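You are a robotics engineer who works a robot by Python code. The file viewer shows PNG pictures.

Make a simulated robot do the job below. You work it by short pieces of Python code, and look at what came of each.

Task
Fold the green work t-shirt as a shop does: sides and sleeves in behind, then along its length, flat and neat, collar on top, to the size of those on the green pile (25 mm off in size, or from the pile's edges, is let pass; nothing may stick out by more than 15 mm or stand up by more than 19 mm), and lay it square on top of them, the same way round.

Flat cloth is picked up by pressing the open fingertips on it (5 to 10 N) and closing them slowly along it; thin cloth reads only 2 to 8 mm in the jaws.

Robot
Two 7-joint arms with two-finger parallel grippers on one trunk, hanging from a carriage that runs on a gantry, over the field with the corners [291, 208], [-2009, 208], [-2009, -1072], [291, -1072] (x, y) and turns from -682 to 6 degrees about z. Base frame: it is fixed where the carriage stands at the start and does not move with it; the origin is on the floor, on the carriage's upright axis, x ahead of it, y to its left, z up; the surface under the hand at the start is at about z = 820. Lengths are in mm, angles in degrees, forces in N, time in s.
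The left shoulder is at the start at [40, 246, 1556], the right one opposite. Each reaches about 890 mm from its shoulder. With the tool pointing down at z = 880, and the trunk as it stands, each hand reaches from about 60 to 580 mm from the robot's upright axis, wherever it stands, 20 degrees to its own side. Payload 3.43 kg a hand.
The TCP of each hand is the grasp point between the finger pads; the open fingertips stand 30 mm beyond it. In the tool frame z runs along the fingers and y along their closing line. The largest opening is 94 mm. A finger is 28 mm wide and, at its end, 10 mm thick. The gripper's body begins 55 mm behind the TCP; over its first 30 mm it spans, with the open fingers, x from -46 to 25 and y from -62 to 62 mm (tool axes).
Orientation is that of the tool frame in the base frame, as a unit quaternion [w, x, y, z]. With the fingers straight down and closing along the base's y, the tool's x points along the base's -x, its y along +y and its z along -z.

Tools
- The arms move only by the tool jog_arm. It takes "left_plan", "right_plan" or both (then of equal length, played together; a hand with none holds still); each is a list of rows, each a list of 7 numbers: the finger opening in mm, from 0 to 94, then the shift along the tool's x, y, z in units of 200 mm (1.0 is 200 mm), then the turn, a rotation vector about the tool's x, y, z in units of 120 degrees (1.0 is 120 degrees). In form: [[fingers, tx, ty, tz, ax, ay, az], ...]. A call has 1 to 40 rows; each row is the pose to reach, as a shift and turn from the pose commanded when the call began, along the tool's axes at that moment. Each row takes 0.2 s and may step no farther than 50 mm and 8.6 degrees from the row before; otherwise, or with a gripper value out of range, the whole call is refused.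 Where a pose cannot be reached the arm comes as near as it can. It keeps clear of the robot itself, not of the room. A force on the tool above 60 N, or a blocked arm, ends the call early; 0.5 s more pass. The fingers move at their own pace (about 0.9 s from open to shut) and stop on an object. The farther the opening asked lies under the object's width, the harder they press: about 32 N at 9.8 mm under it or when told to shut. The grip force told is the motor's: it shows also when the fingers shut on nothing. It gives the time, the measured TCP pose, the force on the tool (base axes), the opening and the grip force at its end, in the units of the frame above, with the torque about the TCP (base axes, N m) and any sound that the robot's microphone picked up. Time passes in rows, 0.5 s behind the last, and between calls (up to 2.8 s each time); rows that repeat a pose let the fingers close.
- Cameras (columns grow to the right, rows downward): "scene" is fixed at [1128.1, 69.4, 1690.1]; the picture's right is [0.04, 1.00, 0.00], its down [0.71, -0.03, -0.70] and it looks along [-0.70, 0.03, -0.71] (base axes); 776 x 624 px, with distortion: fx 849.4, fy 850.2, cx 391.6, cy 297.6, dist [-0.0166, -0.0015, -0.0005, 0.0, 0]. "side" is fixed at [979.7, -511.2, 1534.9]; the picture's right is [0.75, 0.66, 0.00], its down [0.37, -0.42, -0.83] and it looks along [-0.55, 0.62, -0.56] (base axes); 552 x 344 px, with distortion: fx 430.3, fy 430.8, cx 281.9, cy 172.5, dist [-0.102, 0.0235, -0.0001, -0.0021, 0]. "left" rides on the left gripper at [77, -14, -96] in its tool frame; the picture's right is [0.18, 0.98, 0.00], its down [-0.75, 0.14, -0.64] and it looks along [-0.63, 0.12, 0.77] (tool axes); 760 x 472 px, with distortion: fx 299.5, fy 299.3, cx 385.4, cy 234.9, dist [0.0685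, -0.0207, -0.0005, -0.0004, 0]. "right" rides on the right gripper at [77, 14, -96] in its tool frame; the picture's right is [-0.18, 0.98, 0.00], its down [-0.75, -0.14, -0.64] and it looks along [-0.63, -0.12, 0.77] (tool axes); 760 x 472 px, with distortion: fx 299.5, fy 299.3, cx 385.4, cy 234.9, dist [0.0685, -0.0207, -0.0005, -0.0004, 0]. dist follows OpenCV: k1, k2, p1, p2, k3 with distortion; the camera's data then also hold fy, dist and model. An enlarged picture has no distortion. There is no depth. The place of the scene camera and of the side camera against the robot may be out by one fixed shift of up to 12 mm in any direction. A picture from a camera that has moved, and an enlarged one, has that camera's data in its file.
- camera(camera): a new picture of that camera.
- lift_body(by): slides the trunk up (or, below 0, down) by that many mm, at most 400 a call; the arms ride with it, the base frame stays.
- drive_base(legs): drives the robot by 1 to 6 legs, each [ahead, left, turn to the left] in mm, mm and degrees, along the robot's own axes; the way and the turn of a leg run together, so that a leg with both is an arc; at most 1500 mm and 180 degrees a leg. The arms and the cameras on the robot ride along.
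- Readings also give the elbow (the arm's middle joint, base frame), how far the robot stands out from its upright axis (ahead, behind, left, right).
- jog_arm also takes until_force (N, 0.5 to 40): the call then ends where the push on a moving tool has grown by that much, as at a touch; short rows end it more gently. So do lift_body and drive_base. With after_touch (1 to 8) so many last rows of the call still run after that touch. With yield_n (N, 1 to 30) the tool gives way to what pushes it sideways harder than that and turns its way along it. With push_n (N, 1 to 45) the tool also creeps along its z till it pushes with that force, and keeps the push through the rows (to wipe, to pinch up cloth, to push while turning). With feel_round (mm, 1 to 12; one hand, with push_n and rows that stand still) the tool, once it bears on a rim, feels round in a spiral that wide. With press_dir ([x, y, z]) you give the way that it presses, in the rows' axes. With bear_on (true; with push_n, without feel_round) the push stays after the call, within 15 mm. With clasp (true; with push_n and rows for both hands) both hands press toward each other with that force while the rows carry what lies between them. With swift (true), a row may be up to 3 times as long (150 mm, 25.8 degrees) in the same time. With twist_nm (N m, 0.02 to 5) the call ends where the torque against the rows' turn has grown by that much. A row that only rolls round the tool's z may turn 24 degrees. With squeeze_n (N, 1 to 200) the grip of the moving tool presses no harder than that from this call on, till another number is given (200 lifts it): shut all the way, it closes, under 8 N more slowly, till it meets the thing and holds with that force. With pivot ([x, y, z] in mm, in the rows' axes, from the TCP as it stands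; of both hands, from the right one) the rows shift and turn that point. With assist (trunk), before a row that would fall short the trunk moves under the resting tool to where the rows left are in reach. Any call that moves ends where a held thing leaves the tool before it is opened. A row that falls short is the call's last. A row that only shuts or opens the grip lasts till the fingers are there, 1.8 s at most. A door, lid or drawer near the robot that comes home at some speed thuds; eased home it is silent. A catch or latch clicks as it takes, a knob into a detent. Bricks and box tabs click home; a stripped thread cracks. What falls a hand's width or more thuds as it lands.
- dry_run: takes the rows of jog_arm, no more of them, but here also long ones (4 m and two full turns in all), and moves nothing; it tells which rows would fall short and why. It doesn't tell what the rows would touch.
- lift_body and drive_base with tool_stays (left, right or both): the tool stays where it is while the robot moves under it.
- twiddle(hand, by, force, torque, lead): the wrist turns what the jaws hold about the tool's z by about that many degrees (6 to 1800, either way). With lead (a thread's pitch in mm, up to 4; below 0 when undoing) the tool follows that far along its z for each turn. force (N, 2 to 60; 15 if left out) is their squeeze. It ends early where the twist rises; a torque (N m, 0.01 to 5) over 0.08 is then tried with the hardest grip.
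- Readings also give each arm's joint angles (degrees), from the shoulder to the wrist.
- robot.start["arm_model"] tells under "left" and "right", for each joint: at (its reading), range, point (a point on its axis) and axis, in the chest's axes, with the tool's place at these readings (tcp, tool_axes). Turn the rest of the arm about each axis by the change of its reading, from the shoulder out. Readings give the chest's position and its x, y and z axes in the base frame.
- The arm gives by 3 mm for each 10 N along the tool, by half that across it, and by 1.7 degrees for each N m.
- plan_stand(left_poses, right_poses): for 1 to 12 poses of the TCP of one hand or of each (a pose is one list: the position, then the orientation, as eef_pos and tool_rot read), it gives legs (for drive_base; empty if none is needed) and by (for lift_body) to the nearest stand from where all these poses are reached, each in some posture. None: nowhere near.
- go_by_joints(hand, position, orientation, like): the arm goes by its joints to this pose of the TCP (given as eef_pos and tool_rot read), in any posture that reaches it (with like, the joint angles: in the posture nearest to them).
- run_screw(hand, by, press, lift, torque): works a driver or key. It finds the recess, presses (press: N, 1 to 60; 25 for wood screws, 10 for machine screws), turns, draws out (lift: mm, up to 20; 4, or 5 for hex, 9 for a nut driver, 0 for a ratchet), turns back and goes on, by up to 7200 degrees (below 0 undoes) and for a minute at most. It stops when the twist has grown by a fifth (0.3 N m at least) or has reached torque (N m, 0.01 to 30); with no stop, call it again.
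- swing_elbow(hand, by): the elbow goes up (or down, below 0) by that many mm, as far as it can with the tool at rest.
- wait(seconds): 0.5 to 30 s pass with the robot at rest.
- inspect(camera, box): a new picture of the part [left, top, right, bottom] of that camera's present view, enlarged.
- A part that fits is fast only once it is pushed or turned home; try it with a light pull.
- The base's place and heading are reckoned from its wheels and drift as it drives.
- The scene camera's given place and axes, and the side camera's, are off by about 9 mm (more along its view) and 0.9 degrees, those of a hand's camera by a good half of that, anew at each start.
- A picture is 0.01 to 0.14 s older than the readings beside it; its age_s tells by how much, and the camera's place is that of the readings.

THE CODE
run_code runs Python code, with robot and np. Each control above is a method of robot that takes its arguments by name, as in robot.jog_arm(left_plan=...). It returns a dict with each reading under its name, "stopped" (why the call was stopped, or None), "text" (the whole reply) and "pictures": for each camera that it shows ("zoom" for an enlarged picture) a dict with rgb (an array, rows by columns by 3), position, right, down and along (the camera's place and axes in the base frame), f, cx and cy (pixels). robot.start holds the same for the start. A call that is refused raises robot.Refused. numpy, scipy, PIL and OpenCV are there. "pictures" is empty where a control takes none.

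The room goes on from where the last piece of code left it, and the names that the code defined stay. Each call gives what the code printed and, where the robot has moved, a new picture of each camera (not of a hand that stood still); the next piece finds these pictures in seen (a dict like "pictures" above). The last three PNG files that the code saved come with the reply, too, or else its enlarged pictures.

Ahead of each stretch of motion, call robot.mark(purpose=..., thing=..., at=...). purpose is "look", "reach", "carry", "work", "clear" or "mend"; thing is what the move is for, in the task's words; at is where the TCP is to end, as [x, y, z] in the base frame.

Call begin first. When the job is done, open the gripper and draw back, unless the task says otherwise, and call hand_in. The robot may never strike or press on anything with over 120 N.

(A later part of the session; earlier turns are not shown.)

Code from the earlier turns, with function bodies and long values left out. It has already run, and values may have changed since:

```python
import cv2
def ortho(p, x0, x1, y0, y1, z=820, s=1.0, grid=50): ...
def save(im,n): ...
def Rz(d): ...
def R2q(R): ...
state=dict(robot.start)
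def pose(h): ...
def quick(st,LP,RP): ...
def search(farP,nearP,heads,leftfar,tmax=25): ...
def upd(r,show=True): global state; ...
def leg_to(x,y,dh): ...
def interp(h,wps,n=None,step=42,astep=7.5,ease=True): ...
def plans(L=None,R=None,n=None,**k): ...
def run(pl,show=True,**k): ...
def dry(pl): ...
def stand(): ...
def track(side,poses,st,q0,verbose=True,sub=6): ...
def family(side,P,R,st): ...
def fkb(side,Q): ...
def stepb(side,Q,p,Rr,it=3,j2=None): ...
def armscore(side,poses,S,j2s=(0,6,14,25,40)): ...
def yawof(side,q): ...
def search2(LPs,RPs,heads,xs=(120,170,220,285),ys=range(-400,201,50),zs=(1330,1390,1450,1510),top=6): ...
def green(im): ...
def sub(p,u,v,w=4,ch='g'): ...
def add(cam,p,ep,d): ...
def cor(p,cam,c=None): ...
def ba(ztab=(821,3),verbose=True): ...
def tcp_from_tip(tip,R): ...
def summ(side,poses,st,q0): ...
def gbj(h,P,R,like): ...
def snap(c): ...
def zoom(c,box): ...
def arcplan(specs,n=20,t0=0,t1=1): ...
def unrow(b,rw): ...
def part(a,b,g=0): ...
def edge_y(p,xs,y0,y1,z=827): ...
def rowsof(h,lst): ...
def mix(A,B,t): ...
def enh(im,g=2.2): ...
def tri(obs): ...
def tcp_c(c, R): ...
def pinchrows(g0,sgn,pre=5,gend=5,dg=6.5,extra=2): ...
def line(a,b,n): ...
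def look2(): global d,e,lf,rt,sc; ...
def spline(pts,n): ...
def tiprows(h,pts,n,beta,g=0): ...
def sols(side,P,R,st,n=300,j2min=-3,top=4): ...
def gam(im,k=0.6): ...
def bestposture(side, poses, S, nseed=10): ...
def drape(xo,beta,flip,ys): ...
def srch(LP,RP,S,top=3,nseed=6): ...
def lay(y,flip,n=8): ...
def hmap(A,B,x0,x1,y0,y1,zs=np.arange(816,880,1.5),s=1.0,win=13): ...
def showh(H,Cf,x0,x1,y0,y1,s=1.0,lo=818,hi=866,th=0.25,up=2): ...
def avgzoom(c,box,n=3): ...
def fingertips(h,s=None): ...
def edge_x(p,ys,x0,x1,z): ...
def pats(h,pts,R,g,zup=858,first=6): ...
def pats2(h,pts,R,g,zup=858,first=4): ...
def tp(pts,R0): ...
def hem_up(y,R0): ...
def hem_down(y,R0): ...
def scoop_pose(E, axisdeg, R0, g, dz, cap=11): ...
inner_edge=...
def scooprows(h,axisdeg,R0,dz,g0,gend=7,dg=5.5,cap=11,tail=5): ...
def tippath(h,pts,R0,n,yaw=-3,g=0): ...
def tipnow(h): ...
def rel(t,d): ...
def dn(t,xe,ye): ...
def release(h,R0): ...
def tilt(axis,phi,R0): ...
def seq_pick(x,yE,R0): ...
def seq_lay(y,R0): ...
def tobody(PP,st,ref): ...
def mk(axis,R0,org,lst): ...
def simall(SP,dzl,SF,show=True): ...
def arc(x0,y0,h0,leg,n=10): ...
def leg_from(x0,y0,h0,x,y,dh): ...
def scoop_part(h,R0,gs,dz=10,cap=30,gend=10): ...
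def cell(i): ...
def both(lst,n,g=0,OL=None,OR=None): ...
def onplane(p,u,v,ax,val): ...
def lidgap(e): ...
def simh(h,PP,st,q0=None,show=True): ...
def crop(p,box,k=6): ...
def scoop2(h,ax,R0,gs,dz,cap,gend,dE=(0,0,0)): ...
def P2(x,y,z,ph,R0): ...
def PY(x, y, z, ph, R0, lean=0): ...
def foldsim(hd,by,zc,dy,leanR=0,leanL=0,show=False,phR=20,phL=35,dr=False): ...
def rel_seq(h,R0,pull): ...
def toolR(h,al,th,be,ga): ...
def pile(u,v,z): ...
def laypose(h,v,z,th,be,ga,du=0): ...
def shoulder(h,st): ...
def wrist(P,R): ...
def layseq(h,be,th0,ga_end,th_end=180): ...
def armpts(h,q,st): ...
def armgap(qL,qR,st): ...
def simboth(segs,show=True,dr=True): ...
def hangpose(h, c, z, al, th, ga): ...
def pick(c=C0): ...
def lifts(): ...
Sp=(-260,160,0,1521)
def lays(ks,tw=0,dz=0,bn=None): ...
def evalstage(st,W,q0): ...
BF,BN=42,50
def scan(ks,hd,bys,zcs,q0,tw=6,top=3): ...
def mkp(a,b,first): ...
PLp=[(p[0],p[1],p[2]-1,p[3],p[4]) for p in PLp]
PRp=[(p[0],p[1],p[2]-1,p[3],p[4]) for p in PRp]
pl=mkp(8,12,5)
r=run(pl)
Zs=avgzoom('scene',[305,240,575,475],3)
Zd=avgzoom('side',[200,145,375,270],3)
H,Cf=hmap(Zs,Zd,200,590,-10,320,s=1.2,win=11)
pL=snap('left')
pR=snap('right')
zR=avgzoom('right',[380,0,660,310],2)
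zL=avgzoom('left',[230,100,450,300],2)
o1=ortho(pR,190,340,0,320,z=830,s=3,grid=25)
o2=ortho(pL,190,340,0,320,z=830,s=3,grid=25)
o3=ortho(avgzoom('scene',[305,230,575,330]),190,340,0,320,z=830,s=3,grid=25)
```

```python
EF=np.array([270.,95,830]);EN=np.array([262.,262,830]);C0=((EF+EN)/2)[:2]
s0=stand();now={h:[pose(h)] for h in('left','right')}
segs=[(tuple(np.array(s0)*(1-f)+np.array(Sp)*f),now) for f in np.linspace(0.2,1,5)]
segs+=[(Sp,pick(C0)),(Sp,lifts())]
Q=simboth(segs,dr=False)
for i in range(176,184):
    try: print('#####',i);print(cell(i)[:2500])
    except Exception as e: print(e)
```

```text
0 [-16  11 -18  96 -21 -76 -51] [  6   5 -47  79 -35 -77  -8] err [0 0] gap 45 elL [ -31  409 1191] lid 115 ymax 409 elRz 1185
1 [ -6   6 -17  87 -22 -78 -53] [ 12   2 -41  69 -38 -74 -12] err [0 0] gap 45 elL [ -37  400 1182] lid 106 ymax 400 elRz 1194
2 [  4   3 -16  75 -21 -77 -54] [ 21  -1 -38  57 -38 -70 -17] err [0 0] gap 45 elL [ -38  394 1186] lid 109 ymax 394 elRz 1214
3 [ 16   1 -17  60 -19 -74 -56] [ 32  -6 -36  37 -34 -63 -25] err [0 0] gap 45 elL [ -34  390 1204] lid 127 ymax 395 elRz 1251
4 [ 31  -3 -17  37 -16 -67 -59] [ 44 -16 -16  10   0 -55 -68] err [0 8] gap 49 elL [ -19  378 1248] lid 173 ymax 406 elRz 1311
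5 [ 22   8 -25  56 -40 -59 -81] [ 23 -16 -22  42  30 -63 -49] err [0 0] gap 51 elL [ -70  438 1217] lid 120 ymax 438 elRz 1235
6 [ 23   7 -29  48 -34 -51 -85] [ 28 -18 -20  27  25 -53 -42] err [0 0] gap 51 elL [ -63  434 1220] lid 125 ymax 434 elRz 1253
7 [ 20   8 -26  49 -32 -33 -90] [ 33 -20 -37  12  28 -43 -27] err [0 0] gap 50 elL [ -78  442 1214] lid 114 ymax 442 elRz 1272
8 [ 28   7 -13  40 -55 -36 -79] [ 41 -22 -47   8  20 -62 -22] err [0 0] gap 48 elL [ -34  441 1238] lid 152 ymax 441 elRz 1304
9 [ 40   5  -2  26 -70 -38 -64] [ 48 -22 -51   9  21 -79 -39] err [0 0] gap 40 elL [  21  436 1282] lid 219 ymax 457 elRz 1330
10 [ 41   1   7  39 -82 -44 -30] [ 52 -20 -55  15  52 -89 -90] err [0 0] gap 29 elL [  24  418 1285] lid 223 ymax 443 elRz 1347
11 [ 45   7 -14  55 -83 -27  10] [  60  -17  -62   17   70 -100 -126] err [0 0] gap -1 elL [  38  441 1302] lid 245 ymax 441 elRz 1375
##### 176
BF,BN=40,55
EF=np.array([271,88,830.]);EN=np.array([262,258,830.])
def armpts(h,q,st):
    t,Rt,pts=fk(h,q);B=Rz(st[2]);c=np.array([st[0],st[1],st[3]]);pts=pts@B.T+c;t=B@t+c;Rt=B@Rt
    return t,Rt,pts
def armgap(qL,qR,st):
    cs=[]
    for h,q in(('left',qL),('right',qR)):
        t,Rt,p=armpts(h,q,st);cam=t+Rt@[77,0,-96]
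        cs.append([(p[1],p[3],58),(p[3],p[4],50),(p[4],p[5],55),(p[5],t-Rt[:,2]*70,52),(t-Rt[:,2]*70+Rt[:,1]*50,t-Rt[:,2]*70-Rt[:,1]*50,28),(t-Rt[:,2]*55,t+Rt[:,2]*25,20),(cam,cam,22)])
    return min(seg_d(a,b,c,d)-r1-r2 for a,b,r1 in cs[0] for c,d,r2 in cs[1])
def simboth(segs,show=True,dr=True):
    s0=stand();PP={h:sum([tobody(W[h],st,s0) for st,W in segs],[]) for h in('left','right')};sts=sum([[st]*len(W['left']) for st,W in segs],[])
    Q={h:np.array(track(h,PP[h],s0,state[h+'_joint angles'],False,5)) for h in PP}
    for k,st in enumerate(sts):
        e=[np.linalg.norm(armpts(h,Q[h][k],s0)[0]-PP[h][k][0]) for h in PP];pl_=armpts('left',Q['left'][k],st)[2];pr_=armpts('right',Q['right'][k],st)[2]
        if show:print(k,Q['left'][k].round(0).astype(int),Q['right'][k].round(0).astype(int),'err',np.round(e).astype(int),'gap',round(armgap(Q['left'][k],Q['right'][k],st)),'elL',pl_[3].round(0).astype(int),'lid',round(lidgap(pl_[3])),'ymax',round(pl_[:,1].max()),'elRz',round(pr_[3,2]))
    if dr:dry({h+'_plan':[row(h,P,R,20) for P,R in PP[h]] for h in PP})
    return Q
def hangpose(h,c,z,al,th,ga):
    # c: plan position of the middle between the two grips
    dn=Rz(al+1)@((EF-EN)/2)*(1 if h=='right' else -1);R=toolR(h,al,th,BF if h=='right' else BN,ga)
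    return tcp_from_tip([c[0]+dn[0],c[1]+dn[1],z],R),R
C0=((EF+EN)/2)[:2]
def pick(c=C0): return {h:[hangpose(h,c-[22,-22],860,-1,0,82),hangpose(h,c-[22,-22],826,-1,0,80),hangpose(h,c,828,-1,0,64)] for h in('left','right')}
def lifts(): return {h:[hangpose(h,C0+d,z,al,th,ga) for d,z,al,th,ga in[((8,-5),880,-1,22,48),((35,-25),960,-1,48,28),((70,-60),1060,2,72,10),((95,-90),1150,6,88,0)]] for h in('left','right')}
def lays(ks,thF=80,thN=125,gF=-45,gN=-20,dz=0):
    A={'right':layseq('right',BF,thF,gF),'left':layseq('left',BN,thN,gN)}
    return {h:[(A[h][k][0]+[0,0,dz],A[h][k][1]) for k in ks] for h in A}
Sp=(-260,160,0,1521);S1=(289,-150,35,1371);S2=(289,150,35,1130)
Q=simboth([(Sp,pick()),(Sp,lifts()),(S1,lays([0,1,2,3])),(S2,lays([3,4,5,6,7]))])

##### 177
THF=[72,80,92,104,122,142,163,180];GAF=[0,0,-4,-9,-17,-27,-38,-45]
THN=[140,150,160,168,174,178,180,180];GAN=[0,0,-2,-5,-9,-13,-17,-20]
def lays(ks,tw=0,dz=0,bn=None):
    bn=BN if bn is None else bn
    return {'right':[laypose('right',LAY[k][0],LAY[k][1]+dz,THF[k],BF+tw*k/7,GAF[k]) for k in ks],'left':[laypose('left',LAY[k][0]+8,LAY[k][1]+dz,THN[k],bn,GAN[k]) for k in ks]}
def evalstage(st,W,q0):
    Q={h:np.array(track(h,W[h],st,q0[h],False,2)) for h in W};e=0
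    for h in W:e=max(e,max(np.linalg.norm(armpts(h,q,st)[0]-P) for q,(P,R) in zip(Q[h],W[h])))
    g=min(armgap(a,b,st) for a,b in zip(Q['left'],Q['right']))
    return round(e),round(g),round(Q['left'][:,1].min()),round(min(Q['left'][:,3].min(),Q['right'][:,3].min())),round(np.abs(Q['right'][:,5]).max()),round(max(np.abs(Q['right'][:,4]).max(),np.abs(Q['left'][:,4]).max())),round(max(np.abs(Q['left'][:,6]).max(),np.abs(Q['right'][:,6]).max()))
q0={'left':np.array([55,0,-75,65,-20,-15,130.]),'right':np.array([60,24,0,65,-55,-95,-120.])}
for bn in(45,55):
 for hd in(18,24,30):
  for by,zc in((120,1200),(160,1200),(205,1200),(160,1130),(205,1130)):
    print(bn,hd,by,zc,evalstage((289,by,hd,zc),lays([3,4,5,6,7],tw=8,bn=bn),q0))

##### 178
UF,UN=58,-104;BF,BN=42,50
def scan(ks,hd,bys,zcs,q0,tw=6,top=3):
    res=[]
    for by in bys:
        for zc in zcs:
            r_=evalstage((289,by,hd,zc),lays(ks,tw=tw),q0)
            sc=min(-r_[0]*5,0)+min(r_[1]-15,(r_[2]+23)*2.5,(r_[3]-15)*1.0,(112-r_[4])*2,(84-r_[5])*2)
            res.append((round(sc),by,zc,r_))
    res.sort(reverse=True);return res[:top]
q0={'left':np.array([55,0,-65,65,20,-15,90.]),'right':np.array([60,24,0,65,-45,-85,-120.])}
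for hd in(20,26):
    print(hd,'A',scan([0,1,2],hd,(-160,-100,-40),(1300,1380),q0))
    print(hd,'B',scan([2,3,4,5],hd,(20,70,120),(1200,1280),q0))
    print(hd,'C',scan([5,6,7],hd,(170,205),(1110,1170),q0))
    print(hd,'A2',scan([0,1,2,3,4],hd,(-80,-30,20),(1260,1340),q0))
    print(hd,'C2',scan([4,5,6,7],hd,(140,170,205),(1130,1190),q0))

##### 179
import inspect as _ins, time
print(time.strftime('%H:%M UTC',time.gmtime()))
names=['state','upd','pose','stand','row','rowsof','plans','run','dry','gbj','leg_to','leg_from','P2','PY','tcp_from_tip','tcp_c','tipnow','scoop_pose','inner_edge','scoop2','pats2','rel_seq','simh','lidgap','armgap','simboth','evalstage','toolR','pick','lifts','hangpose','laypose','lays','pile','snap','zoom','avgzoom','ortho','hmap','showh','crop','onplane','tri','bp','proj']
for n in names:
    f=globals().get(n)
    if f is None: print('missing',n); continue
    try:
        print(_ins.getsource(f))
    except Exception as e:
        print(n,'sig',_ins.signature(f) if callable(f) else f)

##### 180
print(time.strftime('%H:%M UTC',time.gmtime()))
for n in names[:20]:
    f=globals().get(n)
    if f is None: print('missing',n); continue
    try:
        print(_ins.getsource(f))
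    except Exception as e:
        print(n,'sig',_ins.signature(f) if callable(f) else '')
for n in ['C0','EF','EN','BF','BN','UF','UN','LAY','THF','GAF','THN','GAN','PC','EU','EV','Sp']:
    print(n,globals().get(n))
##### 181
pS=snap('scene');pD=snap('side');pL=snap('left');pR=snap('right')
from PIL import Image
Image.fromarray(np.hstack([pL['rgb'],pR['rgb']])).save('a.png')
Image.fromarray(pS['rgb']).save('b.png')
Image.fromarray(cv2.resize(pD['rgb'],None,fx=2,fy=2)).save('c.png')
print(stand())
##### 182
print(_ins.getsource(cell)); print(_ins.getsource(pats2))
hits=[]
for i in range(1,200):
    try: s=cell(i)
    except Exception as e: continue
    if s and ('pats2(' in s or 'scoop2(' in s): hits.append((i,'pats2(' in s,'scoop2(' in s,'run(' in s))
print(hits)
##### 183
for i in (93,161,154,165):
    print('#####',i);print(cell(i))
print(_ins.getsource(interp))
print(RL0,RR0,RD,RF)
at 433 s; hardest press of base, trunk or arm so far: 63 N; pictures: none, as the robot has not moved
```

```python
SA=(289,-100,20,1380);SB=(289,70,20,1240);SC=(289,205,20,1140)
for Sp_ in [(-215,140,0,1521),(-200,130,-8,1521)]:
    print(Sp_)
    Q=simboth([(Sp_,pick(C0)),(Sp_,lifts()),(SA,lays([0,1,2],tw=6)),(SB,lays([2,3,4,5],tw=6)),(SC,lays([5,6,7],tw=6))])
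```

```text
(-215, 140, 0, 1521)
0 [ 12  10 -21  69 -42 -63 -81] [ 21  -2 -42  56 -14 -72   7] err [0 0] gap 51 elL [ -77  437 1199] lid 100 ymax 437 elRz 1213
1 [ 13  11 -25  62 -36 -54 -85] [ 23  -4 -47  46 -10 -64   7] err [0 0] gap 51 elL [ -71  438 1201] lid 104 ymax 438 elRz 1221
2 [ 10  12 -23  61 -34 -37 -90] [ 27  -4 -66  42   4 -64  12] err [0 0] gap 50 elL [ -86  445 1198] lid 97 ymax 445 elRz 1228
3 [ 18  10 -10  55 -60 -39 -75] [ 32  -8 -61  41  -3 -80   5] err [0 0] gap 48 elL [ -44  440 1212] lid 125 ymax 440 elRz 1247
4 [ 28   8   0  46 -79 -39 -53] [ 38  -9 -56  42 -12 -96  -6] err [0 0] gap 40 elL [  10  431 1239] lid 178 ymax 461 elRz 1272
5 [ 32  13 -13  60 -83 -24 -12] [  42   -4  -48   53  -24 -110  -21] err [0 0] gap 32 elL [  28  454 1257] lid 203 ymax 454 elRz 1285
6 [ 37  15 -20  73 -83 -19  20] [  47    2  -53   64    0 -114  -61] err [ 0 15] gap 30 elL [  49  466 1277] lid 233 ymax 466 elRz 1304
7 [ 37 -21 -24  73 -32 -47  71] [  48   14    2   74  -43  -73 -113] err [0 0] gap 53 elL [ 487   91 1149] lid 678 ymax 145 elRz 1182
8 [ 34 -19 -14  71 -41 -38  73] [  51   16  -16   69  -32  -72 -112] err [0 0] gap 50 elL [ 474  104 1134] lid 660 ymax 145 elRz 1199
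9 [ 34 -15  -5  65 -49 -29  76] [  58   13  -34   57  -22  -69 -114] err [0 0] gap 48 elL [ 471  129 1128] lid 646 ymax 168 elRz 1226
10 [ 45 -22 -30  69 -32 -36  96] [  56   17    3   74  -47  -87 -124] err [0 0] gap 48 elL [ 514  263 1042] lid 639 ymax 315 elRz 1085
11 [ 41 -19 -26  70 -36 -31  98] [  57   19  -12   71  -43  -83 -124] err [0 0] gap 47 elL [ 499  277 1020] lid 620 ymax 315 elRz 1089
12 [ 39 -15 -21  68 -41 -26  99] [  62   18  -29   61  -38  -80 -127] err [0 0] gap 43 elL [ 488  299 1006] lid 606 ymax 315 elRz 1110
13 [ 39 -12 -18  63 -44 -22  99] [  69   12  -43   44  -33  -76 -135] err [0 0] gap 42 elL [ 484  318 1001] lid 598 ymax 318 elRz 1140
14 [ 45 -22 -30  64 -33 -31 108] [  64   22  -18   62  -54  -88 -138] err [0 0] gap 42 elL [515 399 943] lid 620 ymax 450 elRz 1030
15 [ 43 -18 -28  63 -36 -28 107] [  71   17  -35   46  -47  -85 -145] err [0 0] gap 46 elL [506 421 927] lid 611 ymax 450 elRz 1056
16 [ 43 -16 -28  59 -37 -27 106] [  77    8  -49   24  -33  -81 -158] err [0 0] gap 36 elL [503 432 922] lid 608 ymax 450 elRz 1083
dry: right hand would fall short: row 7, 8 (row 7: joint 6 at its end (1 is at the shoulder); short by 44.0 mm and 6.0 degrees; another posture of the arm reaches the last pose; with assist the robot looks for a place from which the rows are in reach)
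(-200, 130, -8, 1521)
0 [  2  15 -13  79 -46 -62 -76] [ 24  -9 -49  48 -12 -69   5] err [0 0] gap 51 elL [ -72  445 1194] lid 97 ymax 445 elRz 1226
1 [  3  17 -17  72 -38 -54 -80] [ 27 -13 -53  35  -8 -61   5] err [0 0] gap 51 elL [ -67  449 1196] lid 100 ymax 449 elRz 1239
2 [  0  17 -15  72 -34 -36 -86] [ 29 -14 -71  30   5 -60   9] err [0 0] gap 50 elL [ -83  457 1195] lid 95 ymax 457 elRz 1245
3 [  7  17  -4  67 -62 -36 -68] [ 35 -20 -66  26  -1 -74   3] err [0 0] gap 48 elL [ -42  453 1202] lid 117 ymax 453 elRz 1274
4 [ 17  16   3  62 -82 -33 -44] [ 42 -21 -62  26 -11 -90  -7] err [0 0] gap 40 elL [   9  443 1218] lid 161 ymax 461 elRz 1304
5 [ 21  22  -7  76 -83 -19  -5] [  46  -15  -54   42  -25 -106  -20] err [0 0] gap 32 elL [  31  472 1238] lid 192 ymax 472 elRz 1311
6 [ 27  25 -13  87 -83 -16  27] [  50   -8  -58   56   -1 -114  -61] err [0 3] gap 31 elL [  59  483 1260] lid 227 ymax 483 elRz 1321
7 [ 38 -20 -26  73 -33 -46  74] [  48   14    2   74  -43  -73 -112] err [0 0] gap 53 elL [ 490  101 1151] lid 677 ymax 145 elRz 1183
8 [ 35 -17 -17  71 -41 -36  77] [  52   16  -16   69  -32  -72 -111] err [0 0] gap 50 elL [ 476  115 1134] lid 656 ymax 145 elRz 1200
9 [ 35 -13  -8  65 -48 -27  79] [  58   13  -34   56  -23  -69 -114] err [0 0] gap 48 elL [ 471  140 1128] lid 641 ymax 169 elRz 1227
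10 [ 45 -22 -30  69 -32 -36  96] [  56   17    2   74  -48  -86 -123] err [0 0] gap 48 elL [ 514  263 1042] lid 639 ymax 315 elRz 1086
11 [ 41 -19 -26  70 -36 -31  98] [  57   19  -12   70  -44  -83 -123] err [0 0] gap 47 elL [ 499  277 1020] lid 620 ymax 315 elRz 1090
12 [ 39 -15 -21  68 -41 -26  99] [  62   18  -30   61  -38  -79 -126] err [0 0] gap 43 elL [ 488  299 1006] lid 606 ymax 315 elRz 1111
13 [ 39 -12 -18  63 -44 -22  99] [  69   12  -43   43  -34  -76 -134] err [0 0] gap 42 elL [ 484  318 1001] lid 598 ymax 318 elRz 1141
14 [ 45 -22 -30  64 -33 -31 108] [  65   22  -18   61  -55  -88 -137] err [0 0] gap 42 elL [515 399 943] lid 620 ymax 450 elRz 1031
15 [ 43 -18 -28  63 -36 -28 107] [  71   17  -35   46  -48  -85 -144] err [0 0] gap 46 elL [506 421 927] lid 611 ymax 450 elRz 1057
16 [ 43 -16 -28  59 -37 -27 106] [  77    8  -49   24  -34  -80 -158] err [0 0] gap 36 elL [503 432 922] lid 608 ymax 450 elRz 1084
dry: left hand would fall short: row 8, 9 (row 8: the arm would meet the other arm; short by 349.0 mm and 62.0 degrees; another posture of the arm reaches the last pose; with assist the robot looks for a place from which the rows are in reach)
right hand would fall short: row 4, 5, 6, 8, 9 (row 4: the arm would meet the robot's body; short by 34.0 mm and 10.0 degrees; another posture of the arm reaches the last pose; with assist the robot looks for a place from which the rows are in reach)
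at 433 s; hardest press of base, trunk or arm so far: 63 N; pictures: scene, side
```

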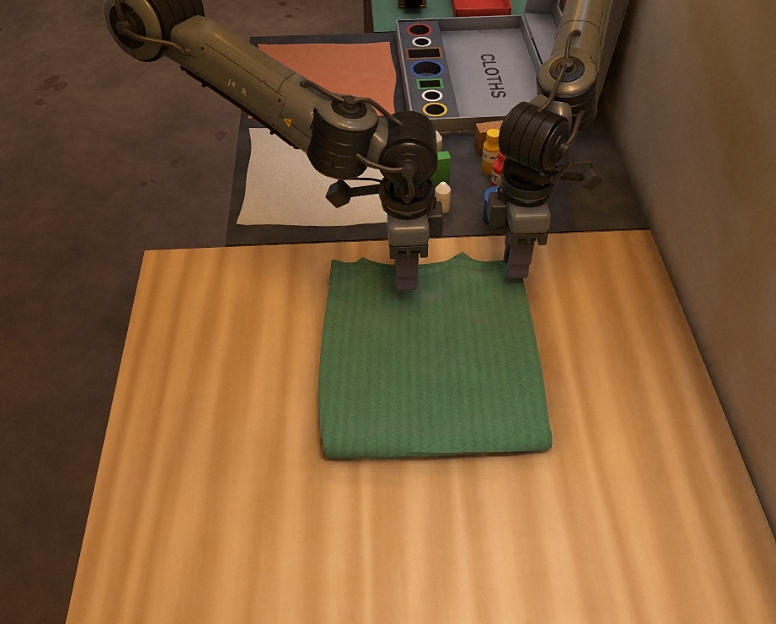

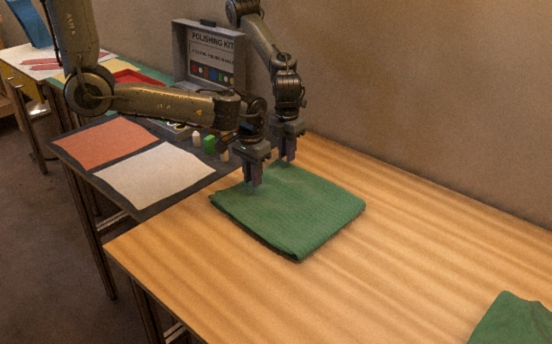

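```python
LIFT=[((8,-12),880,-1,22,22,48),((38,-50),960,-1,44,48,28),((82,-95),1060,3,60,72,12),((130,-150),1150,12,66,92,2),((170,-235),1220,34,70,114,0)]
def lifts(): return {h:[hangpose(h,C0+d,z,al,thr if h=='right' else thl,ga) for d,z,al,thr,thl,ga in LIFT] for h in('left','right')}
for Sp_ in [(-235,145,0,1521),(-235,140,6,1521)]:
    print(Sp_)
    Q=simboth([(Sp_,pick(C0)),(Sp_,lifts()),(SA,lays([0,1,2],tw=6)),(SB,lays([2,3,4,5],tw=6)),(SC,lays([5,6,7],tw=6))])
print([k for k in robot.start.keys()]);print(robot.start['text'][:1500])
```

```text
(-235, 145, 0, 1521)
0 [ 15   9 -22  64 -41 -62 -83] [ 24  -3 -41  51 -14 -70   6] err [0 0] gap 51 elL [ -77  433 1205] lid 105 ymax 433 elRz 1221
1 [ 17   9 -25  57 -35 -54 -87] [ 27  -6 -45  40 -10 -62   5] err [0 0] gap 51 elL [ -71  433 1207] lid 109 ymax 433 elRz 1232
2 [ 14  10 -23  56 -33 -36 -91] [ 29  -6 -63  36   4 -61   9] err [0 0] gap 50 elL [ -86  440 1203] lid 101 ymax 440 elRz 1237
3 [ 22   8 -10  49 -57 -39 -78] [ 34  -9 -59  36  -3 -77   3] err [0 0] gap 48 elL [ -42  433 1220] lid 133 ymax 433 elRz 1257
4 [ 33   4   1  38 -73 -42 -59] [ 39  -5 -58  44 -11 -94  -6] err [0 0] gap 39 elL [  14  415 1253] lid 192 ymax 434 elRz 1270
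5 [ 38  -1   6  43 -83 -46 -26] [  43    3  -54   59  -22 -104  -17] err [0 0] gap 33 elL [  40  391 1275] lid 227 ymax 408 elRz 1284
6 [ 44  -4   0  50 -83 -44   9] [  47   13  -49   71  -32 -101  -28] err [0 0] gap 35 elL [  60  367 1297] lid 261 ymax 391 elRz 1306
7 [ 42 -17   3  59 -73 -53  38] [ 52  23 -41  75 -45 -82 -44] err [0 0] gap 41 elL [  46  295 1301] lid 279 ymax 391 elRz 1341
8 [ 37 -22 -23  73 -32 -48  69] [ 61  33 -32  70 -61 -50 -70] err [0 0] gap 53 elL [ 485   86 1149] lid 679 ymax 145 elRz 1262
9 [ 34 -20 -13  71 -42 -39  72] [ 65  26 -41  63 -55 -57 -74] err [0 0] gap 50 elL [ 473   99 1134] lid 662 ymax 145 elRz 1268
10 [ 34 -16  -3  65 -50 -30  75] [ 69  17 -52  51 -45 -58 -83] err [0 0] gap 48 elL [ 471  124 1129] lid 648 ymax 167 elRz 1281
11 [ 45 -22 -30  69 -32 -36  96] [ 73  34 -34  64 -77 -58 -74] err [0 0] gap 48 elL [ 514  263 1042] lid 639 ymax 315 elRz 1181
12 [ 41 -19 -26  70 -36 -31  98] [ 73  30 -41  61 -71 -61 -80] err [0 0] gap 47 elL [ 499  277 1020] lid 620 ymax 315 elRz 1176
13 [ 39 -15 -21  68 -41 -26  99] [ 76  22 -52  52 -63 -63 -92] err [0 0] gap 43 elL [ 488  299 1006] lid 606 ymax 315 elRz 1181
14 [ 39 -12 -18  63 -44 -22  99] [  80   10  -61   32  -54  -61 -109] err [0 0] gap 42 elL [ 484  318 1001] lid 598 ymax 318 elRz 1194
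15 [ 45 -22 -30  64 -33 -31 108] [  82   28  -51   50  -78  -63 -100] err [0 0] gap 42 elL [515 399 943] lid 620 ymax 450 elRz 1119
16 [ 43 -18 -28  63 -36 -28 107] [  85   15  -59   30  -68  -64 -117] err [0 0] gap 48 elL [506 421 927] lid 611 ymax 450 elRz 1124
17 [ 43 -16 -28  59 -37 -27 106] [  83    3  -56   10  -40  -71 -151] err [0 0] gap 48 elL [503 432 922] lid 608 ymax 450 elRz 1115
dry: every row is in reach
(-235, 140, 6, 1521)
0 [ 20   5 -27  57 -39 -61 -86] [ 20   1 -37  58 -15 -72   8] err [0 0] gap 51 elL [ -79  422 1213] lid 113 ymax 422 elRz 1210
1 [ 22   5 -30  49 -33 -52 -90] [ 22  -1 -42  48 -10 -65   8] err [0 0] gap 51 elL [ -71  419 1217] lid 119 ymax 419 elRz 1217
2 [ 19   6 -26  49 -33 -35 -95] [ 26   1 -61  45   4 -65  12] err [0 0] gap 50 elL [ -85  426 1211] lid 110 ymax 426 elRz 1224
3 [ 28   4 -13  40 -55 -39 -83] [ 31  -1 -56  46  -3 -82   5] err [0 0] gap 48 elL [ -38  422 1236] lid 149 ymax 427 elRz 1239
4 [ 40  -1  -1  25 -68 -43 -68] [ 35   2 -53  53 -12 -98  -4] err [0 0] gap 39 elL [  20  410 1282] lid 219 ymax 431 elRz 1254
5 [ 44  -6   8  31 -77 -50 -36] [  38    9  -48   67  -22 -107  -16] err [0 0] gap 33 elL [  39  387 1301] lid 247 ymax 404 elRz 1269
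6 [ 47 -14  13  40 -78 -58  -6] [  41   18  -43   79  -32 -104  -28] err [0 0] gap 35 elL [  49  342 1319] lid 276 ymax 389 elRz 1290
7 [ 45 -22   3  50 -68 -55  30] [ 44  28 -31  82 -46 -86 -46] err [0 0] gap 41 elL [  36  290 1321] lid 290 ymax 389 elRz 1319
8 [ 37 -22 -23  73 -32 -48  69] [ 59  31 -26  70 -61 -54 -74] err [0 0] gap 53 elL [ 485   86 1149] lid 679 ymax 145 elRz 1249
9 [ 34 -20 -13  71 -42 -39  72] [ 62  25 -36  64 -53 -60 -79] err [0 0] gap 50 elL [ 473   99 1134] lid 662 ymax 145 elRz 1256
10 [ 34 -16  -3  65 -50 -30  75] [ 67  17 -49  51 -42 -60 -87] err [0 0] gap 48 elL [ 471  124 1129] lid 648 ymax 167 elRz 1272
11 [ 45 -22 -30  69 -32 -36  96] [ 70  32 -27  64 -77 -63 -78] err [0 0] gap 48 elL [ 514  263 1042] lid 639 ymax 315 elRz 1168
12 [ 41 -19 -26  70 -36 -31  98] [ 71  28 -35  62 -70 -65 -85] err [0 0] gap 47 elL [ 499  277 1020] lid 620 ymax 315 elRz 1163
13 [ 39 -15 -21  68 -41 -26  99] [ 74  22 -48  53 -61 -66 -96] err [0 0] gap 43 elL [ 488  299 1006] lid 606 ymax 315 elRz 1170
14 [ 39 -12 -18  63 -44 -22  99] [  78   10  -57   34  -52  -64 -112] err [0 0] gap 42 elL [ 484  318 1001] lid 598 ymax 318 elRz 1186
15 [ 45 -22 -30  64 -33 -31 108] [  80   27  -45   51  -78  -67 -103] err [0 0] gap 42 elL [515 399 943] lid 620 ymax 450 elRz 1108
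16 [ 43 -18 -28  63 -36 -28 107] [  83   16  -55   32  -67  -68 -120] err [0 0] gap 48 elL [506 421 927] lid 611 ymax 450 elRz 1116
17 [ 43 -16 -28  59 -37 -27 106] [  82    3  -56   12  -40  -72 -151] err [0 0] gap 48 elL [503 432 922] lid 608 ymax 450 elRz 1113
dry: every row is in reach
['stopped', 'text', 'time', 'left_eef_pos', 'left_tool_rot', 'left_contact_force', 'left_torque', 'left_opening', 'left_grasp_force', 'left_joint angles', 'left_elbow', 'right_eef_pos', 'right_tool_rot', 'right_contact_force', 'right_torque', 'right_opening', 'right_grasp_force', 'right_joint angles', 'right_elbow', 'trunk travel left (down, up)', 'robot x, y, heading', 'stands out', 'chest position', 'chest axes', 'pictures', 'arm_model']
time: 0.0
left_eef_pos: [392.3, 246.6, 1058.8]
left_tool_rot: [0.0, 0.0, 1.0, 0.0]
left_contact_force: [0.0, 0.0, 0.0]
left_torque: [0.0, 0.0, 0.0]
left_opening: 94.0
left_grasp_force: 0.0
left_joint angles: [-6.8, -0.1, 0.2, 107.0, -0.3, -100.2, 0.2]
left_elbow: [31.0, 246.0, 1216.0]
right_eef_pos: [461.2, -36.2, 1109.2]
right_tool_rot: [-0.001, 0.0, 1.0, 0.0]
right_contact_force: [0.0, 0.0, 0.0]
right_torque: [0.0, 0.0, 0.0]
right_opening: 94.0
right_grasp_force: 0.1
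right_joint angles: [13.5, -5.2, -28.4, 90.7, 7.5, -105.3, 21.5]
right_elbow: [145.0, -201.0, 1235.0]
trunk travel left (down, up): [-709.0, 72.0]
robot x, y, heading: [2.4, 3.1, 0.0]
stands out: [510.0, 90.0, 310.0, 310.0]
chest position: [0.0, -0.0, 1555.7]
chest axes: [[1.0, 0.0, 0.0], [0.0, 1.0, 0.0], [0.0, 0.0, 1.0]]
at 433 s; hardest press of base, trunk or arm so far: 63 N; pictures: scene, side
```

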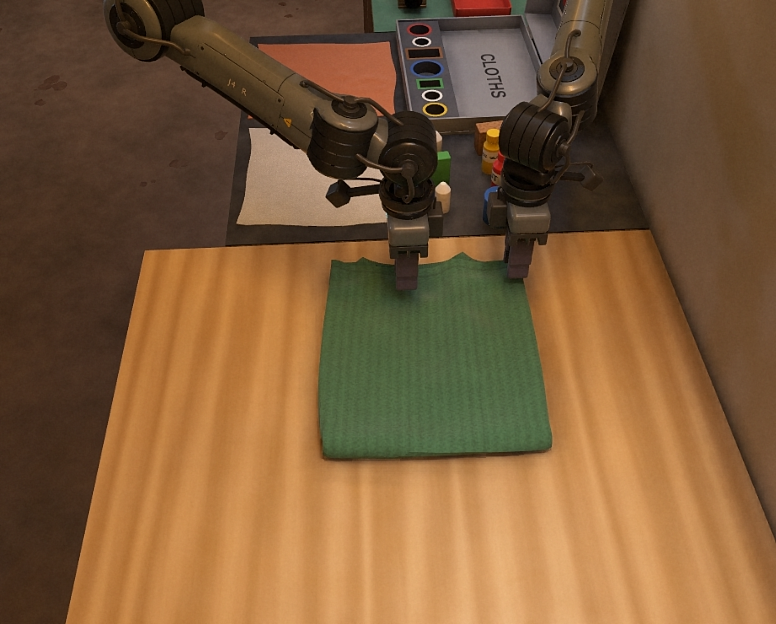

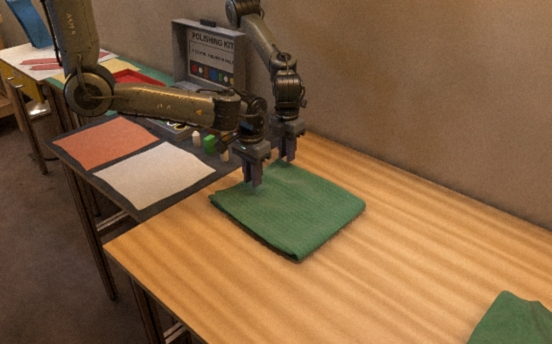

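```python
Sp=(-235,140,4,1521)
s0=stand();now={h:[pose(h)] for h in('left','right')}
Q=simboth([(tuple(np.array(s0)*(1-f)+np.array(Sp)*f),now) for f in np.linspace(0.2,1,5)],dr=False)
robot.mark(purpose='reach',thing='green work t-shirt: collar end',at=[288,284,892])
r=upd(robot.drive_base(legs=[leg_to(Sp[0],Sp[1],Sp[2]-s0[2])],tool_stays='both'));print(state['left_elbow'],lidgap(np.array(state['left_elbow'])),state['trunk travel left (down, up)'])
```

```text
0 [-16  11 -18  96 -21 -76 -52] [  5   5 -47  79 -34 -77  -7] err [0 0] gap 45 elL [ -32  406 1192] lid 116 ymax 406 elRz 1185
1 [ -7   7 -17  88 -22 -78 -53] [ 10   3 -41  72 -37 -75 -11] err [0 0] gap 45 elL [ -39  394 1183] lid 107 ymax 394 elRz 1192
2 [  3   4 -17  77 -22 -78 -55] [ 18   0 -37  61 -38 -72 -15] err [0 0] gap 45 elL [ -41  387 1185] lid 109 ymax 387 elRz 1206
3 [ 14   1 -18  63 -20 -75 -57] [ 27  -3 -35  47 -36 -67 -20] err [0 0] gap 45 elL [ -38  382 1200] lid 124 ymax 383 elRz 1231
4 [ 28  -3 -19  42 -17 -69 -60] [ 40  -8 -32  23 -28 -58 -32] err [0 0] gap 45 elL [ -26  372 1237] lid 162 ymax 388 elRz 1282
t 439.3 stopped None base [-235.6, 138.4, 3.8] chest [-235.8, 140.5, 1521.4]
left [286.6, 281.8, 891.4] [0.001, 0.708, 0.706, -0.001] F [-2.6, -1.6, 1.0] open 20.0 grip 0.1 q [28.2, -3.5, -19.1, 41.6, -16.8, -68.6, -59.8]
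right [298.9, 129.1, 892.1] [-0.002, -0.705, 0.71, 0.002] F [-1.1, -2.5, 0.0] open 20.2 grip 0.0 q [39.8, -8.0, -32.2, 22.9, -28.8, -58.1, -30.7]
[-25.0, 370.0, 1238.0] 164.69669092000603 [-674.0, 107.0]
at 439 s; hardest press of base, trunk or arm so far: 63 N; pictures: scene, side
```

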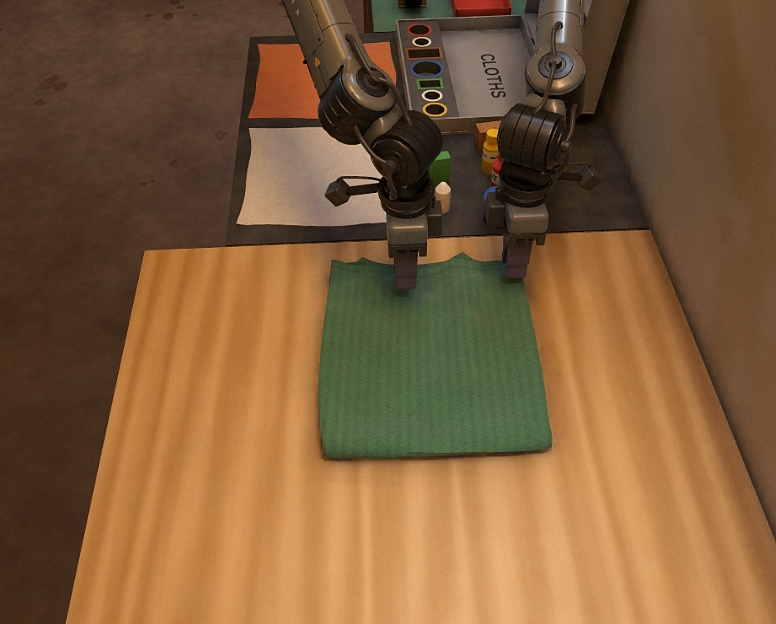

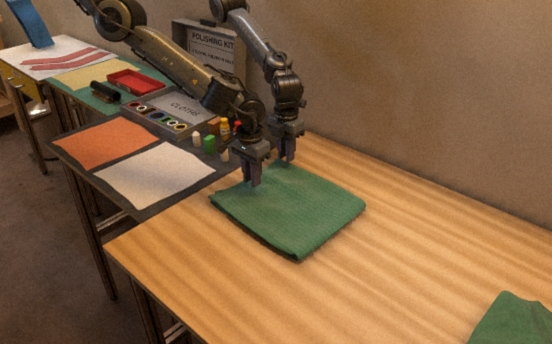

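```python
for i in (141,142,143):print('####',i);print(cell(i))
EF=np.array([266.,95,830]);EN=np.array([262.,262,831]);C0=((EF+EN)/2)[:2]
AX={'right':179-BF,'left':179-BN};R0s={'right':toolR('right',-1,0,BF,90),'left':toolR('left',-1,0,BN,90)};E0={'right':EF,'left':EN};G0={'right':70,'left':58}
o3=ortho(avgzoom('scene',[305,230,575,330]),180,340,0,340,z=826,s=3,grid=25)
for h in AX:
    u=Rz(AX[h])@[1,0,0];l=Rz(AX[h])@[0,1,0]
    for a,b in((-10,0),(G0[h],G0[h]+10)):
        pts=np.array([E0[h]+u*i+l*j for i,j in((a,-14),(a,14),(b,14),(b,-14))]);cv2.polylines(o3,[np.int32(np.stack([(340-pts[:,1])*3,(340-pts[:,0])*3],1))],True,(255,0,0),1)
save(gam(o3),'a.png')
```

```text
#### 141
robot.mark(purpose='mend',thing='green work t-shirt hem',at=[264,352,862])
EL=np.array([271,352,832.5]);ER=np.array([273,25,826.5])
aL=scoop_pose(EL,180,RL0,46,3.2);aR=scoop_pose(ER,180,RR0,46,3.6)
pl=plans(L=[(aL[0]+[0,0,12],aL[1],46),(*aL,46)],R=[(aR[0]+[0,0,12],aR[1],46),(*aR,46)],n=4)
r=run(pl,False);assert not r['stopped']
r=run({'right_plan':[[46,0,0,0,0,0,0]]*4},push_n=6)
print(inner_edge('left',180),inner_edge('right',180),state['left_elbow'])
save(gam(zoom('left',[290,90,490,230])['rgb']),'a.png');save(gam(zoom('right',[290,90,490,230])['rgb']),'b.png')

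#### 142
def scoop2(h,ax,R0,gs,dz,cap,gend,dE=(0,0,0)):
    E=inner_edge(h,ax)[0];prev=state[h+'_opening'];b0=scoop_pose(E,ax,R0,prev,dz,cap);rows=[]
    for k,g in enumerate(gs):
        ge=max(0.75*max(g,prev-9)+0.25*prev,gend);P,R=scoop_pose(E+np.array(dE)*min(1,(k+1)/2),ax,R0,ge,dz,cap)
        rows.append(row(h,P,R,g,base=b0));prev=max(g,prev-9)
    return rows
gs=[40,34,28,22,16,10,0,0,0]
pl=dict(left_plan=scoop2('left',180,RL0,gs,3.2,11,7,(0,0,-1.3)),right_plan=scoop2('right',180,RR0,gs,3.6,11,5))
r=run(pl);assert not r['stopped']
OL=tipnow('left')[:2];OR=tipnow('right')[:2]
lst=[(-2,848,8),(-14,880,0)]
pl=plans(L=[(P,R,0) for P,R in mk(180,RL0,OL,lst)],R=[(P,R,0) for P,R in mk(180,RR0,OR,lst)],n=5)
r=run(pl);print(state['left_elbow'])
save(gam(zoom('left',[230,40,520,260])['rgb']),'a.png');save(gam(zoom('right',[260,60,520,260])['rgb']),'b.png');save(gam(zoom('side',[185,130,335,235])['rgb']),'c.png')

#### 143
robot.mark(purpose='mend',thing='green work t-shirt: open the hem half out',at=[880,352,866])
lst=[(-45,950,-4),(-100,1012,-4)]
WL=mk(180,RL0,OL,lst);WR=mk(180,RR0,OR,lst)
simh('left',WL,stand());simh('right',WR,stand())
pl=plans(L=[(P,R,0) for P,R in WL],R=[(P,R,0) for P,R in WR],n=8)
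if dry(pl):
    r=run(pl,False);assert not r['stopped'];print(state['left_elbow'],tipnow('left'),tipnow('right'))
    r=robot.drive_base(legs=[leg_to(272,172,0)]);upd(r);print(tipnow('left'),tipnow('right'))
at 439 s; hardest press of base, trunk or arm so far: 63 N; pictures: a.png
```

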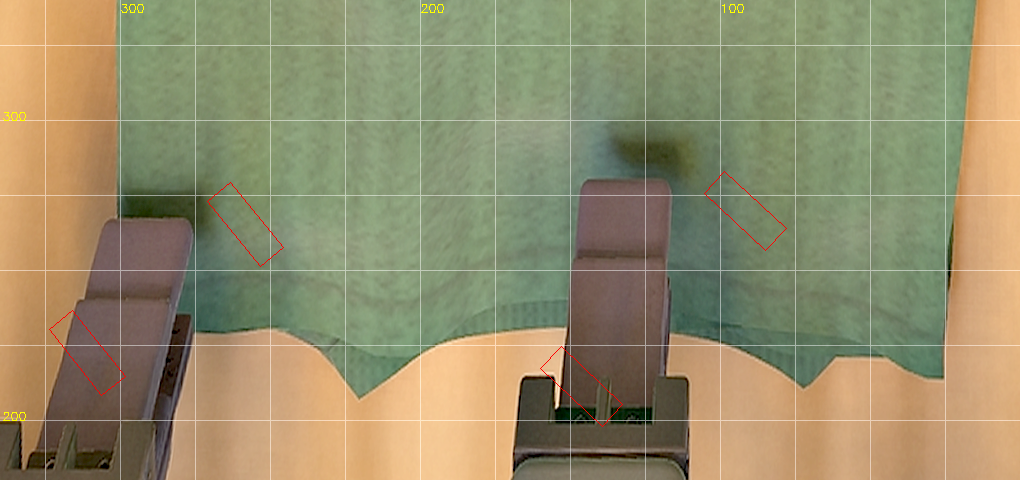

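```python
G0={'right':70,'left':60};DZ={'right':10,'left':11}
A={h:scoop_pose(E0[h],AX[h],R0s[h],G0[h],DZ[h],28) for h in AX}
Wp={h:[(A[h][0]+[0,0,28],A[h][1],G0[h]),(A[h][0]+[0,0,12],A[h][1],G0[h]),(A[h][0]+[0,0,1.5],A[h][1],G0[h])] for h in AX}
Q=simboth([(stand(),{h:[w[:2] for w in Wp[h]] for h in AX})],dr=False)
pl=plans(L=Wp['left'],R=Wp['right'],n=11)
assert dry(pl)
robot.mark(purpose='reach',thing='green work t-shirt: collar end',at=list(A['left'][0]))
r=run(pl);assert not r['stopped']
print(inner_edge('left',AX['left']),inner_edge('right',AX['right']),state['left_elbow'])
save(gam(zoom('left',[230,80,530,260])['rgb']),'a.png');save(gam(zoom('right',[230,60,530,260])['rgb']),'b.png')
```

```text
0 [ 20   9 -27  58 -40 -56 -83] [ 19  -2 -38  56  -7 -71   1] err [0 0] gap 56 elL [ -76  435 1213] lid 114 ymax 435 elRz 1211
1 [ 21   8 -29  54 -37 -53 -85] [ 21  -3 -39  51  -7 -68   1] err [0 0] gap 56 elL [ -70  431 1215] lid 117 ymax 431 elRz 1214
2 [ 21   8 -30  51 -36 -51 -86] [ 22  -3 -39  47  -6 -65   0] err [0 0] gap 56 elL [ -66  428 1217] lid 120 ymax 428 elRz 1217
dry: every row is in reach
t 442.1 stopped None base [-235.6, 138.4, 3.8] chest [-235.9, 140.5, 1521.4]
left [239.8, 289.9, 856.9] [0.085, 0.938, 0.334, 0.03] F [-1.7, -3.2, 5.9] open 60.1 grip 0.1 q [21.9, 7.8, -30.8, 50.7, -36.1, -50.5, -85.1]
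right [237.4, 121.6, 856.6] [0.029, -0.397, 0.915, -0.067] F [-1.9, -0.7, 0.1] open 70.4 grip 0.0 q [22.3, -2.7, -40.4, 47.1, -9.3, -65.1, 4.4]
["left joints allow a turn about the tool's z of: [180.0, -110.0]", "right joints allow a turn about the tool's z of: [60.0, -290.0]", 'hardest press of base, trunk or arm so far: 63 N', 'stops so far: 5']
(array([261.9, 262.8, 832.8]), array([224.5, 308.6, 822. ])) (array([266. ,  94.8, 832. ]), array([215.2, 142.4, 821.8])) [-64.0, 429.0, 1218.0]
at 442 s; hardest press of base, trunk or arm so far: 63 N; pictures: scene, right, left, side, a.png, b.png
```

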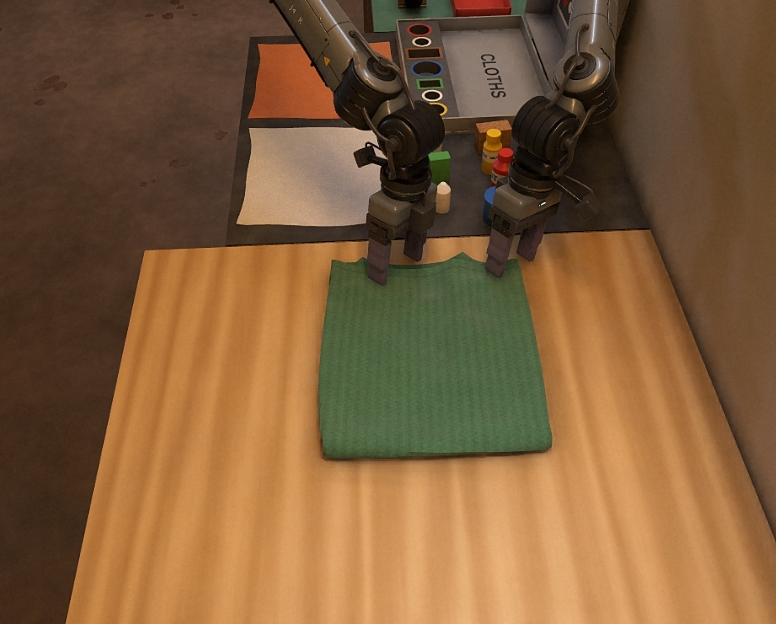

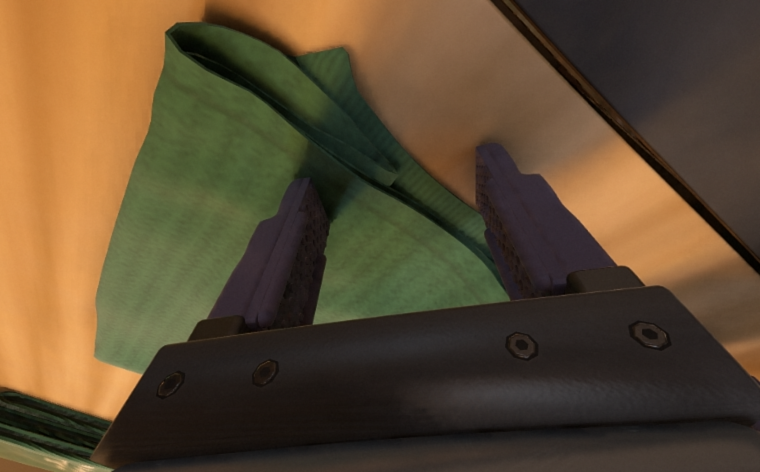

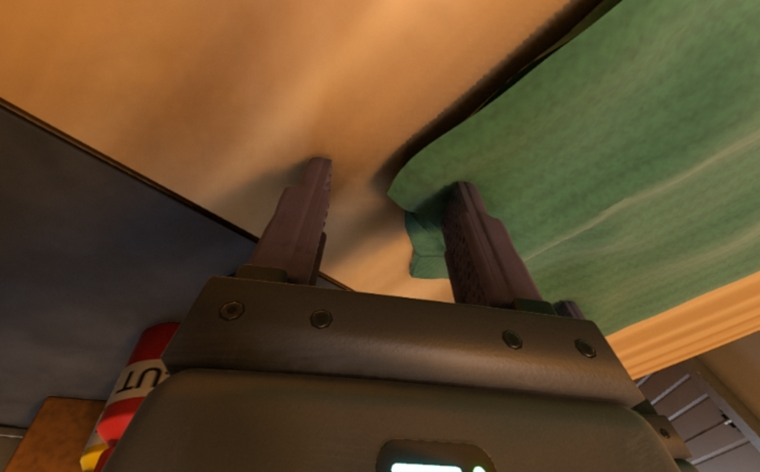

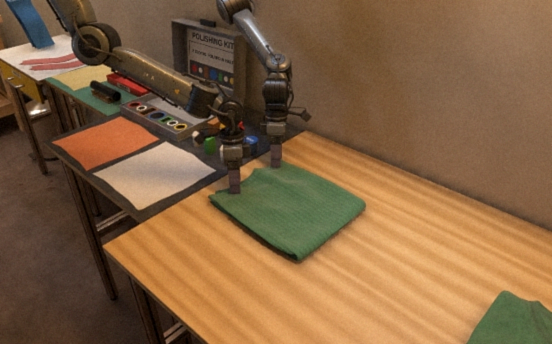

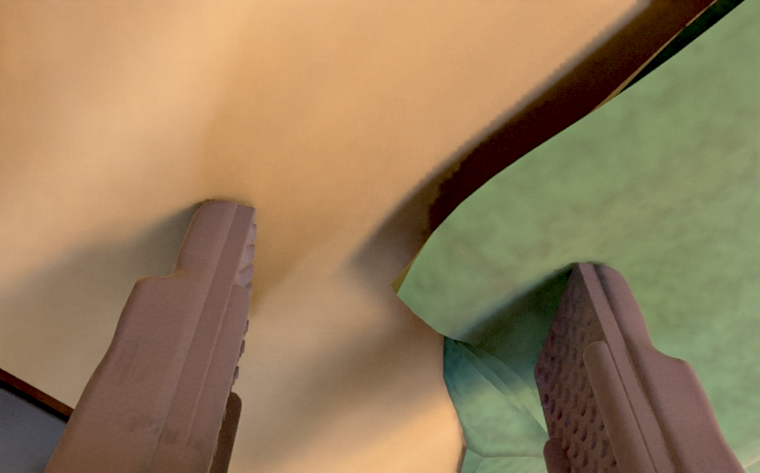

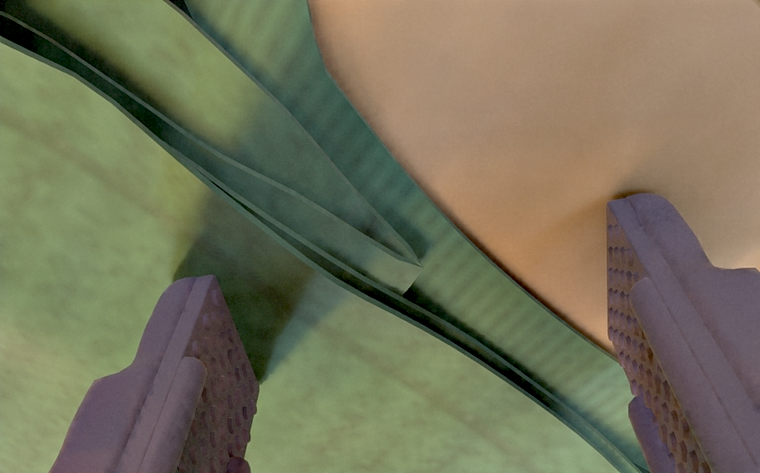

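```python
robot.mark(purpose='work',thing='green work t-shirt: pinch up the collar end',at=[250,277,854])
r=run(dict(left_plan=[[60,0,0,0,0,0,0]]*4,right_plan=[[70,0,0,0,0,0,0]]*4),False,push_n=6)
print(inner_edge('left',AX['left']),inner_edge('right',AX['right']))
r=run(dict(left_plan=scoop2('left',AX['left'],R0s['left'],[55,50,45,40,35,30,28],11,28,9),right_plan=scoop2('right',AX['right'],R0s['right'],[64,58,52,46,40,35,33],10,28,9)),push_n=6)
print(inner_edge('left',AX['left']),inner_edge('right',AX['right']),state['left_elbow'])
save(gam(zoom('left',[230,80,530,260])['rgb']),'a.png');save(gam(zoom('right',[200,20,530,260])['rgb']),'b.png');save(gam(avgzoom('scene',[310,220,560,330])['rgb']),'c.png')
```

```text
["left joints allow a turn about the tool's z of: [180.0, -110.0]", "right joints allow a turn about the tool's z of: [50.0, -290.0]", 'hardest press of base, trunk or arm so far: 63 N', 'stops so far: 5']
(array([262. , 262.7, 832.6]), array([224.5, 308.7, 821.9])) (array([265.9,  94.8, 830.6]), array([215.1, 142.3, 820.8]))
t 445.0 stopped None base [-235.5, 138.4, 3.8] chest [-236.2, 140.9, 1521.3]
left [245.3, 283.4, 857.1] [0.183, 0.924, 0.329, 0.063] F [-4.2, -1.5, 7.5] open 27.7 grip 0.7 q [18.4, 10.1, -28.9, 53.6, -35.3, -38.0, -87.3]
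right [246.3, 113.6, 855.8] [0.057, -0.395, 0.907, -0.133] F [-3.9, 0.7, 5.9] open 33.1 grip 0.1 q [24.1, -1.5, -50.3, 46.2, -1.8, -64.8, 6.3]
["left joints allow a turn about the tool's z of: [180.0, -110.0]", "right joints allow a turn about the tool's z of: [60.0, -290.0]", 'hardest press of base, trunk or arm so far: 63 N', 'stops so far: 5']
(array([260.5, 264.6, 834.6]), array([244.3, 284.4, 824.1])) (array([264.2,  96.9, 831.8]), array([240.9, 118.5, 822.3])) [-84.0, 442.0, 1211.0]
at 445 s; hardest press of base, trunk or arm so far: 63 N; pictures: scene, right, left, side, a.png, b.png, c.png
```

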